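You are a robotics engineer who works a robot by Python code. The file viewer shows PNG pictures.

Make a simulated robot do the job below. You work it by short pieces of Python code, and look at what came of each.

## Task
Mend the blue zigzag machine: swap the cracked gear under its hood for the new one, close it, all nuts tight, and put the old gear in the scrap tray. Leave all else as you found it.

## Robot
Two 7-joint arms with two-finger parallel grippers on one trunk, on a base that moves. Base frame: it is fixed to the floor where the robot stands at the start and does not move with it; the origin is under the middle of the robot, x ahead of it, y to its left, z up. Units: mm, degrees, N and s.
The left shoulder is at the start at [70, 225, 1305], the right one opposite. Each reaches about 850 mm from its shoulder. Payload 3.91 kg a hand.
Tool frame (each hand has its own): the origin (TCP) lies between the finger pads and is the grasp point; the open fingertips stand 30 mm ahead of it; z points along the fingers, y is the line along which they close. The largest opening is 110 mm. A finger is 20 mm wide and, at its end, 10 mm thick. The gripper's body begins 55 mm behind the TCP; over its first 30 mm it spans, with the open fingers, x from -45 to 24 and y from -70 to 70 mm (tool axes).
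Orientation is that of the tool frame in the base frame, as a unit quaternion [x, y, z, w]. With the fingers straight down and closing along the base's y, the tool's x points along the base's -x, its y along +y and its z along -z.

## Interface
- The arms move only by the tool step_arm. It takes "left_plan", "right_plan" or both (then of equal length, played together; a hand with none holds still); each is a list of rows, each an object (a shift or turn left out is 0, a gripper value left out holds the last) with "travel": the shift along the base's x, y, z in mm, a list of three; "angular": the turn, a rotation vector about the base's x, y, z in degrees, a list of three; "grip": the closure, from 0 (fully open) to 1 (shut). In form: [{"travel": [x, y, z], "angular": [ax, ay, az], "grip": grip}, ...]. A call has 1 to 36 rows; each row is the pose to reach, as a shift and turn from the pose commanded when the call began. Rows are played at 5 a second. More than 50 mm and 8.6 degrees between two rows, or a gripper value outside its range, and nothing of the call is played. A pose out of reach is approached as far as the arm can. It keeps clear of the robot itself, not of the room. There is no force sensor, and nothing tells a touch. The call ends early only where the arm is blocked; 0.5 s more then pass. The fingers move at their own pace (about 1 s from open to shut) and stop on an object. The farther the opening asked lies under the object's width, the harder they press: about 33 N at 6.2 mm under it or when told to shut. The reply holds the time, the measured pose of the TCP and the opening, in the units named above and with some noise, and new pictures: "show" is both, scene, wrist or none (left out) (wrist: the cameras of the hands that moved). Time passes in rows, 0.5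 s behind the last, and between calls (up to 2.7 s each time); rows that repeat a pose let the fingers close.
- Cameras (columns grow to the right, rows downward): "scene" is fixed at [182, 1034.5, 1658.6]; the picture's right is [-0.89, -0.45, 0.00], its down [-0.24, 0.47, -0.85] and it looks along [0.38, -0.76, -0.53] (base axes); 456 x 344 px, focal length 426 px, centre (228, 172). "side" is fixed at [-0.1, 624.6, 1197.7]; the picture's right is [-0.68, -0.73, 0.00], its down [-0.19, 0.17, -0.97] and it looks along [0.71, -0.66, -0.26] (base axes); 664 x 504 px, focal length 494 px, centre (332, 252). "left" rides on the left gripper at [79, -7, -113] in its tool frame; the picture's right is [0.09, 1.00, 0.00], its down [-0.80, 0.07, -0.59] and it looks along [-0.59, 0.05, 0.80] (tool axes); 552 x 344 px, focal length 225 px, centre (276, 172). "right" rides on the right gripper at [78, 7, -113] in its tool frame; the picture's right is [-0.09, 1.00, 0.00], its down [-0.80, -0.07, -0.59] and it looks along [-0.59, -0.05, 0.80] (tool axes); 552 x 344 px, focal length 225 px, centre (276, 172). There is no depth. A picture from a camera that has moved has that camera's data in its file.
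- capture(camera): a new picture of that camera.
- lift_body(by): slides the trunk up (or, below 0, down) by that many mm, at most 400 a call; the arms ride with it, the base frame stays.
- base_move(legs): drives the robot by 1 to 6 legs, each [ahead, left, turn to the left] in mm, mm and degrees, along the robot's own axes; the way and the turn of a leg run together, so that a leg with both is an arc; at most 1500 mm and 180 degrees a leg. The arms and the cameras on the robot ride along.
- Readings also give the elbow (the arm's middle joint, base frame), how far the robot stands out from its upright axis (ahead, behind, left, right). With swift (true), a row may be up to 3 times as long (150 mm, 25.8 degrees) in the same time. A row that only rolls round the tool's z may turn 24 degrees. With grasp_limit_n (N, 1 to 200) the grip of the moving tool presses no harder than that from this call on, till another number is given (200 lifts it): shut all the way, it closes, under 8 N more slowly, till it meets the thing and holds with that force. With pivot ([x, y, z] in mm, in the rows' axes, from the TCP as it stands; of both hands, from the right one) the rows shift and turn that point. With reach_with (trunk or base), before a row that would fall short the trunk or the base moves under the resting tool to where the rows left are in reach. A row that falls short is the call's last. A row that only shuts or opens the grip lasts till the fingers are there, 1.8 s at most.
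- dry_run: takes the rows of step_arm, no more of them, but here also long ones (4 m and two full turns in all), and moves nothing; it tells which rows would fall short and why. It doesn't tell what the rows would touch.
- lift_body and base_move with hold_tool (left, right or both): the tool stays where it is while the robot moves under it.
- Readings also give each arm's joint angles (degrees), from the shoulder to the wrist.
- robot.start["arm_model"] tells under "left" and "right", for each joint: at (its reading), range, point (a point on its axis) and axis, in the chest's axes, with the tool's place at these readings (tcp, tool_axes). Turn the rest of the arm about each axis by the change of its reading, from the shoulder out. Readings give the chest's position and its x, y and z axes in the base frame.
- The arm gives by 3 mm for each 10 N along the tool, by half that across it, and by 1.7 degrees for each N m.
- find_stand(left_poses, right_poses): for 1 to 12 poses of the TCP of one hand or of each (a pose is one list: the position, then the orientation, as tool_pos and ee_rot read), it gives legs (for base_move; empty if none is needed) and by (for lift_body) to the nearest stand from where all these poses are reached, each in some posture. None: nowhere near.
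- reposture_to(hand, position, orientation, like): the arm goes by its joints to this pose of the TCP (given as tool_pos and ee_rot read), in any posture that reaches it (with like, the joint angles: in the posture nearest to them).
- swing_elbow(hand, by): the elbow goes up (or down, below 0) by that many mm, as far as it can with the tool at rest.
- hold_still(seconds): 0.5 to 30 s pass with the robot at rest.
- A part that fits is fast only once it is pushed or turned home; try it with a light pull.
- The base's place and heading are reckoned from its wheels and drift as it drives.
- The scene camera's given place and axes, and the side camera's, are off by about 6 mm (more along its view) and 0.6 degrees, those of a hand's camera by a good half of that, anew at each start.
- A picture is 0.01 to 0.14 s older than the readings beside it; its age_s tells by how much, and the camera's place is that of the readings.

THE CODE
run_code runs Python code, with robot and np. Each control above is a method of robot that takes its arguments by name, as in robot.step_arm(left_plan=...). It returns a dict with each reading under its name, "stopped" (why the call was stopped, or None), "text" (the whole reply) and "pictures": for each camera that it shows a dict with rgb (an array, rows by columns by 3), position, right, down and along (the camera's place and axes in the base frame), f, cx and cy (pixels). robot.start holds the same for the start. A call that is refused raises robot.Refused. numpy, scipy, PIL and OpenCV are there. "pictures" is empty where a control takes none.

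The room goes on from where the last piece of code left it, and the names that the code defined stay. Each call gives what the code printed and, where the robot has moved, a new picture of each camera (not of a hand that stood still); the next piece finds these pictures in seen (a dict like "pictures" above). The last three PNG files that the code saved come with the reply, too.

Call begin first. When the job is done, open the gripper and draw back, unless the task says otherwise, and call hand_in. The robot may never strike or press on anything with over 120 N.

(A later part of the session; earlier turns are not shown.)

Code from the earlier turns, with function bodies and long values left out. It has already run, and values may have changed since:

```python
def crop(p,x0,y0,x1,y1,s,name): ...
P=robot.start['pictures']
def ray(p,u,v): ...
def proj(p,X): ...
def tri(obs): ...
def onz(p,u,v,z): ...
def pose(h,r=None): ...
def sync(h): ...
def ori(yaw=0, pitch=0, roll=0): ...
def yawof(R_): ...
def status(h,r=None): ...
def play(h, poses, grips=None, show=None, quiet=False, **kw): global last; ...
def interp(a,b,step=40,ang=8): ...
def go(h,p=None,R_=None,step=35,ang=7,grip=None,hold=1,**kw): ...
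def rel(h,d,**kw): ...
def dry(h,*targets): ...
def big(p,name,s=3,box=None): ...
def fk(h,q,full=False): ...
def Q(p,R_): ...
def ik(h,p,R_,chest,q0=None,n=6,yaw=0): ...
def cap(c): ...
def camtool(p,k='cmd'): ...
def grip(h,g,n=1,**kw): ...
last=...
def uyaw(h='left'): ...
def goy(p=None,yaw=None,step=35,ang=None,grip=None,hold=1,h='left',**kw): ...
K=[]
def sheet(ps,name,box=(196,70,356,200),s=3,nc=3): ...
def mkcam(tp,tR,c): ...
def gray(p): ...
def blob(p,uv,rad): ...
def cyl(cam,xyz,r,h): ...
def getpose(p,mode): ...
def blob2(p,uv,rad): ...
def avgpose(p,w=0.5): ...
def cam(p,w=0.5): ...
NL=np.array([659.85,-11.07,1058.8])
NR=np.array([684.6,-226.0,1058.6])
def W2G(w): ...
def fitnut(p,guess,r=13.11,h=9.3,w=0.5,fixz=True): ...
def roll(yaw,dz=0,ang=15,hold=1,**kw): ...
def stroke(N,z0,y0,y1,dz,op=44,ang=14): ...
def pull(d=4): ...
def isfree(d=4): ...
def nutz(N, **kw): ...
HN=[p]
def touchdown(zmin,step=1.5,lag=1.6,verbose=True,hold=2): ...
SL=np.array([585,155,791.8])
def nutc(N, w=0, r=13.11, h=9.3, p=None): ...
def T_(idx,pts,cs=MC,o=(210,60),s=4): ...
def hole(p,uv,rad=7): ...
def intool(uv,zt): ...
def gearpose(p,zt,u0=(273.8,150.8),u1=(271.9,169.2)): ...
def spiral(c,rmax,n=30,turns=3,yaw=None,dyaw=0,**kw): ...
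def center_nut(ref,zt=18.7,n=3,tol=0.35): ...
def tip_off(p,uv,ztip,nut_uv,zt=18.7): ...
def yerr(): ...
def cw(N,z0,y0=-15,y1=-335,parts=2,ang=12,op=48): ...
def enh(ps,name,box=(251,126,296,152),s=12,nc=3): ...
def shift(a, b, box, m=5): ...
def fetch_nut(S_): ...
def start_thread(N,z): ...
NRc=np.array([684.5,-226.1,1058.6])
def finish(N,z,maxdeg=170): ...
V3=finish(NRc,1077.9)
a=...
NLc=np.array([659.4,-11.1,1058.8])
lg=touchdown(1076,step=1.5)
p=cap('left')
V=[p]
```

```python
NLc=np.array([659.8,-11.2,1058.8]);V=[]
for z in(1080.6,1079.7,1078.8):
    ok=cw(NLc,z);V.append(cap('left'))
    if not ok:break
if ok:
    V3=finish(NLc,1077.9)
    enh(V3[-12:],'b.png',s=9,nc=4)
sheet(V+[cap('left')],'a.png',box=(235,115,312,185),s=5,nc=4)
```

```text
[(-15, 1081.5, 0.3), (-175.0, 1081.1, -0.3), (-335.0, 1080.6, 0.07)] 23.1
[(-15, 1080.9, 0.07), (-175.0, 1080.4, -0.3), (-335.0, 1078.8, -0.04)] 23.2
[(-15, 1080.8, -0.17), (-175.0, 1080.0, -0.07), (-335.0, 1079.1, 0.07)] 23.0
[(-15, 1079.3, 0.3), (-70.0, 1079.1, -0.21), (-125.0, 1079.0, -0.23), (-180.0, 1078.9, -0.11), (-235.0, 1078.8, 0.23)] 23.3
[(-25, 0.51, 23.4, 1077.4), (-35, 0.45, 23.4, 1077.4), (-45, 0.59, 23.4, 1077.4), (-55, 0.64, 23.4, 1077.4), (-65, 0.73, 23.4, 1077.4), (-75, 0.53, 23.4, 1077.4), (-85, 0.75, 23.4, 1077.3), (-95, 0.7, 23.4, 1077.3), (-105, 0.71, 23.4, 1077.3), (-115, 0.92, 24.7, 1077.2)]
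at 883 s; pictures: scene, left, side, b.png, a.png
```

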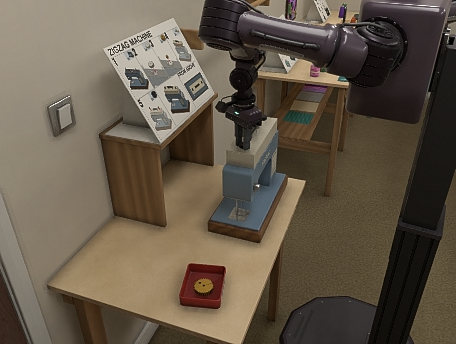

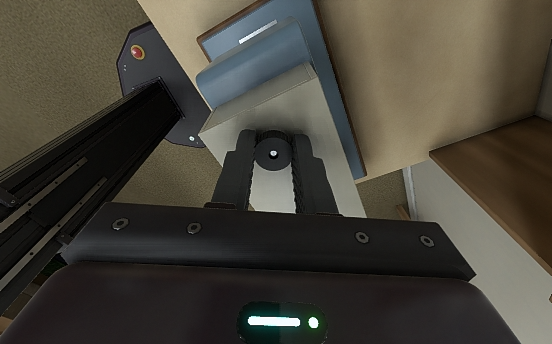

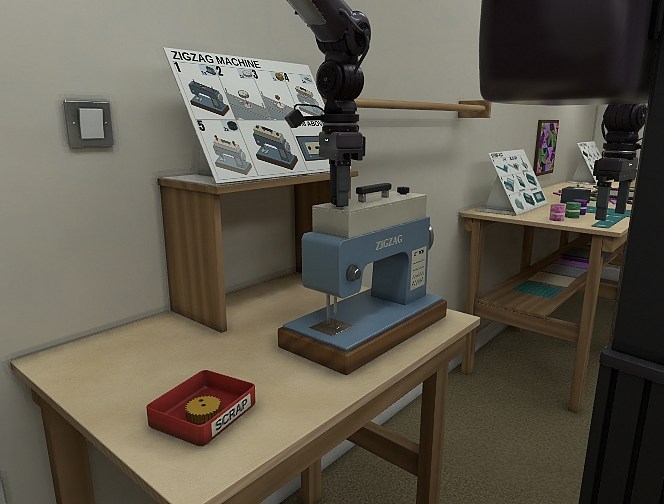

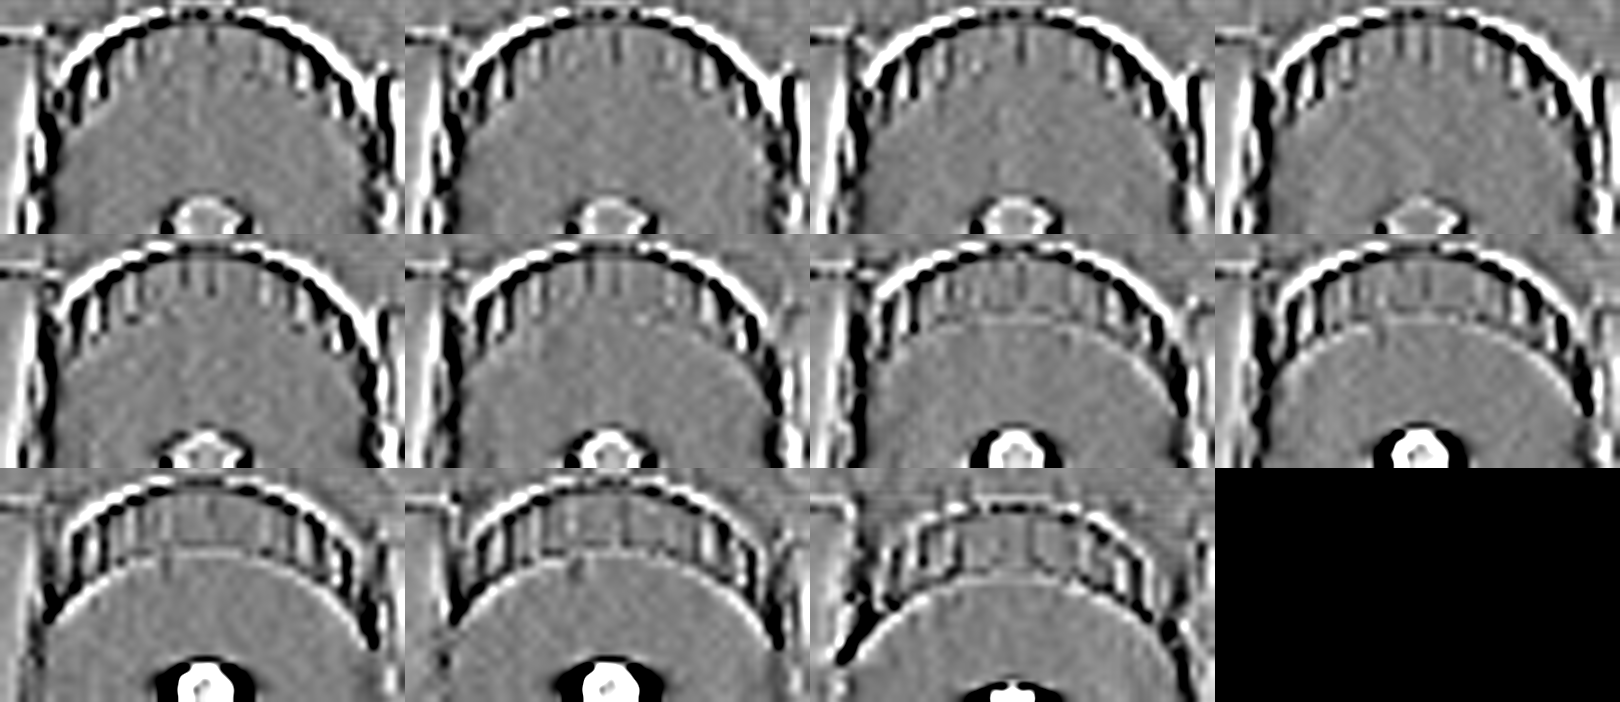

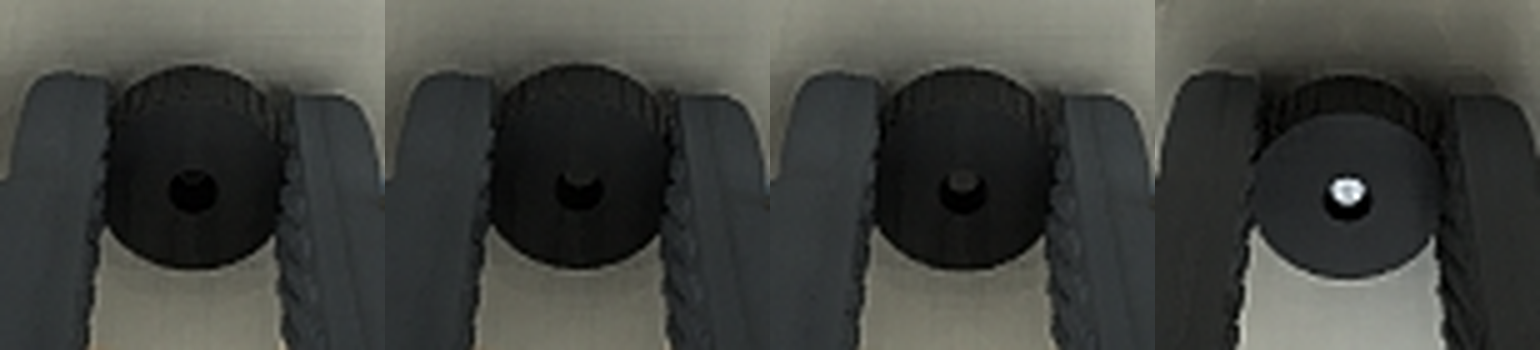

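```python
grip('left',W2G(56),1)
goy([NL[0],NL[1],1130],None,step=12,hold=0,quiet=True)
goy([656.2,-6.8,1128.7],-200,hold=3,grip=0,quiet=True);a=cap('left')
goy([660,-60,1150],-230,hold=0,quiet=True);goy([680,-223,1130],-264,hold=3,quiet=True);b=cap('left')
print(nutc(NL,0.5,p=a),nutc(NL,0.5,p=K[3]),nutc(NR,0.5,p=b),nutc(NR,0.5,p=K[10]))
sheet([K[3],K[10],a,b],'a.png',box=(245,85,315,145),s=8,nc=2)
r=dry('left',([670,-100,1200],ori(-200)),([660,0,1230],ori(-120)),([640,150,1230],ori(-60)))
goy([670,-100,1200],-200,hold=0,quiet=True) and goy([660,0,1230],-120,hold=0,quiet=True) and goy([650,130,1220],-60,hold=1)
last=robot.base_move(legs=[[-200,0,0]]);sync('left');sync('right');print(last['text'])
s=cap('side');sheet([P['side'],s],'b.png',box=(120,160,490,460),s=2,nc=2)
print(shift(P['side'],s,(280,300,450,375)),shift(P['side'],s,(205,395,260,445)),shift(P['side'],s,(310,180,430,240)),shift(P['side'],s,(200,100,340,180)))
```

```text
t=884.2 left pos=[ 660.5  -10.5 1078.1] err=[0.7 0.7 0.8] roterr=[0.13 0.22 0.25] yaw=-114.7 w=55.5 J=[104.5, 24.5, -118.9, 109.3, -64.3, 5.2, 57.9] stop=None
[ 664.77  -12.28 1067.65] [ 659.66  -11.01 1058.51] [ 684.48 -226.24 1057.8 ] [ 684.48 -226.72 1059.19]
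left hand would fall short: row 3 (row 3: joint 3, 7 at its end (1 is at the shoulder); short by 42.0 mm and 81.0 degrees; another posture of the arm reaches the last pose; with reach_with the robot looks for a place from which the rows are in reach)
t=898.3 left pos=[ 651.5  130.6 1218.9] err=[ 1.5  0.6 -1.1] roterr=[-0.24  0.27 -0.1 ] yaw=-60.1 w=109.6 J=[133.5, 50.9, -125.6, 121.8, -76.1, 22.3, 95.4] stop=None
time_s: 900.1
left_tool_pos: [454.5, 131.9, 1218.6]
left_ee_rot: [0.501, 0.865, -0.004, -0.003]
left_width: 109.6
left_joint angles: [133.4, 50.8, -125.7, 121.7, -76.1, 22.3, 95.2]
left_elbow: [270.0, 358.5, 1533.4]
right_tool_pos: [182.3, -588.9, 1021.5]
right_ee_rot: [0.002, 1.0, -0.002, -0.001]
right_width: 110.3
right_joint angles: [85.9, 132.4, -115.0, 122.4, -64.2, -12.4, 76.4]
right_elbow: [-79.2, -550.4, 1409.2]
trunk travel left (down, up): [-900.0, 40.0]
robot x, y, heading: [44.6, -90.3, -0.4]
stands out: [478.0, 265.0, 522.0, 569.0]
chest position: [49.9, -93.7, 1404.2]
chest axes: [[1.0, -0.0046, -0.0052], [0.0047, 1.0, 0.0009], [0.0052, -0.0009, 1.0]]
(array([0., 0.]), 0.99) (array([0., 0.]), 0.951) (array([-0.12,  0.  ]), 0.979) (array([0., 0.]), 0.925)
at 900 s; pictures: scene, right, left, side, a.png, b.png
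```

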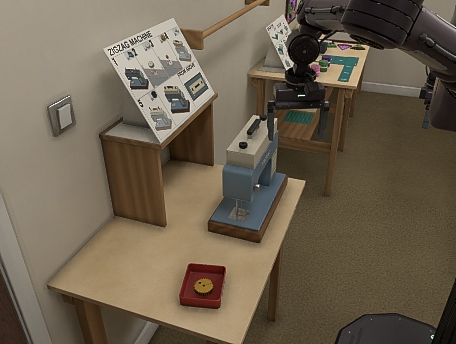

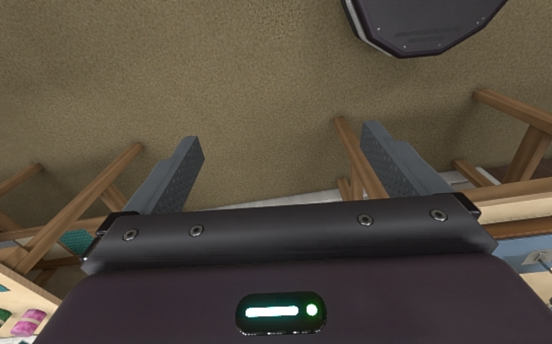

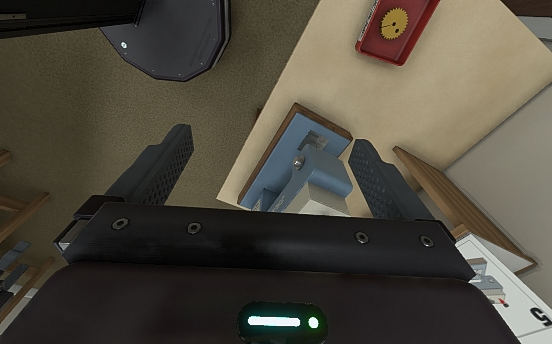

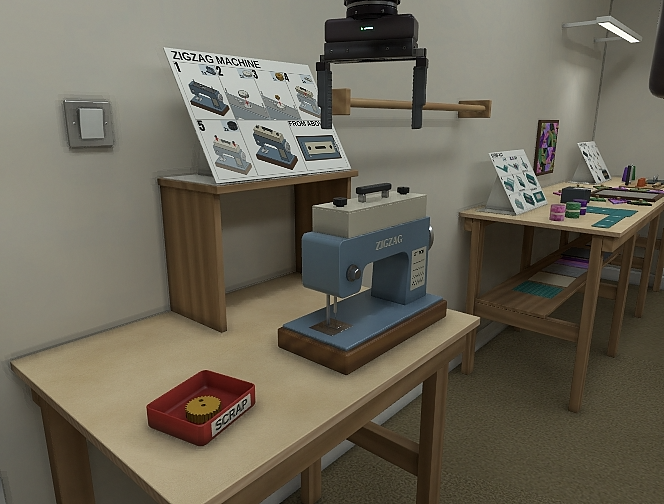

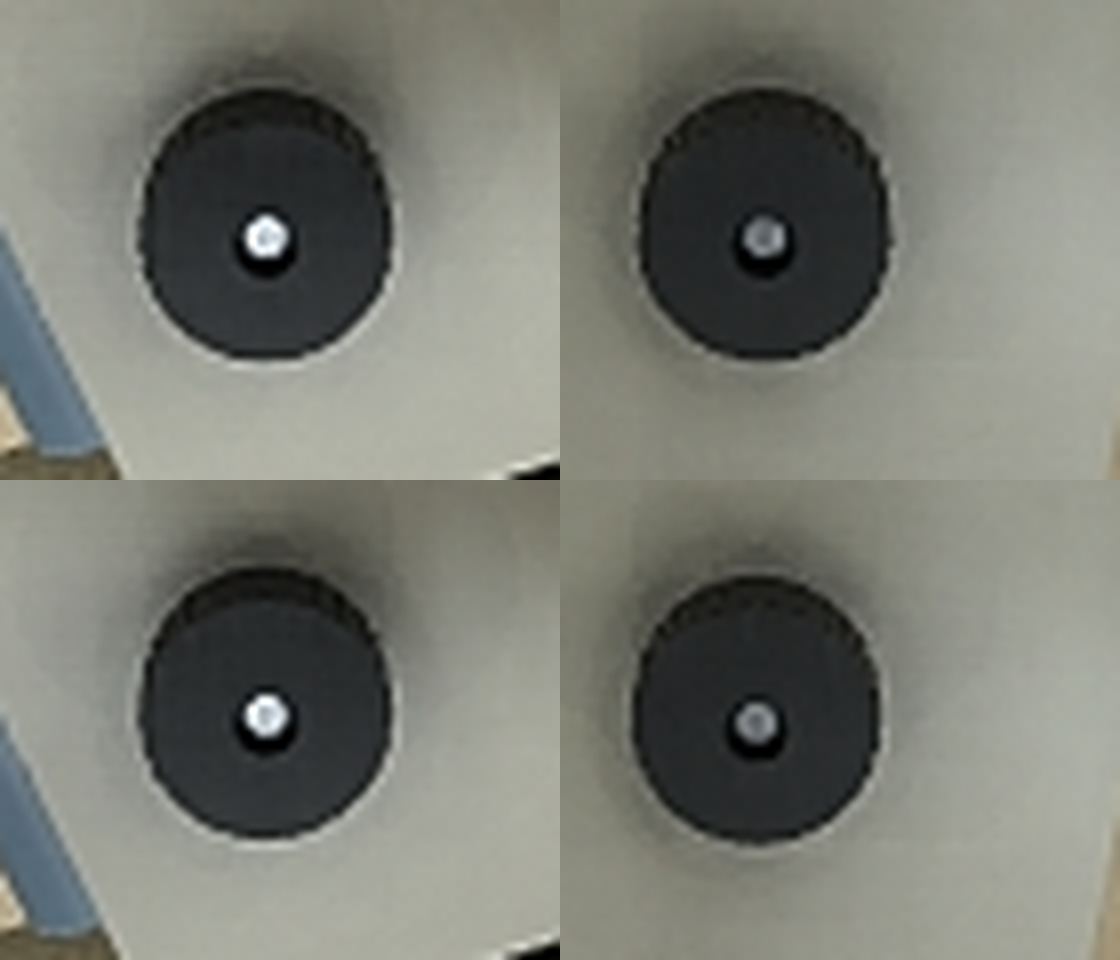

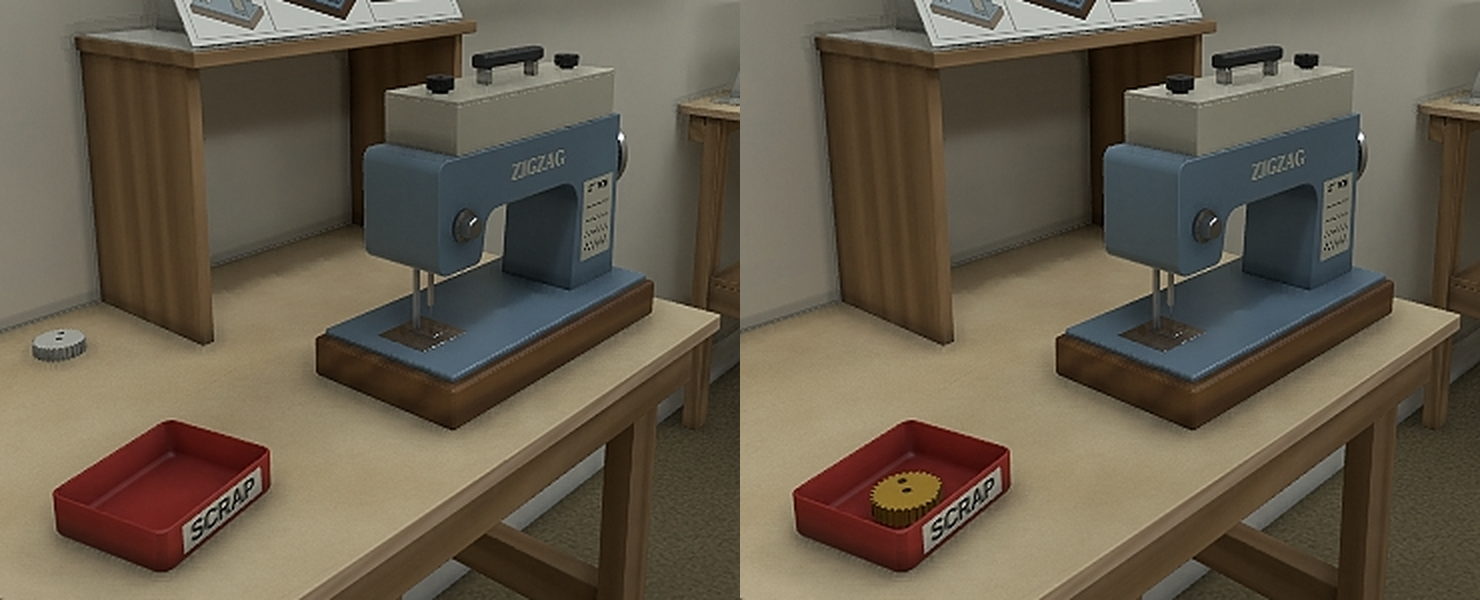

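Request:
hand_in()

```text
Handed in.
```

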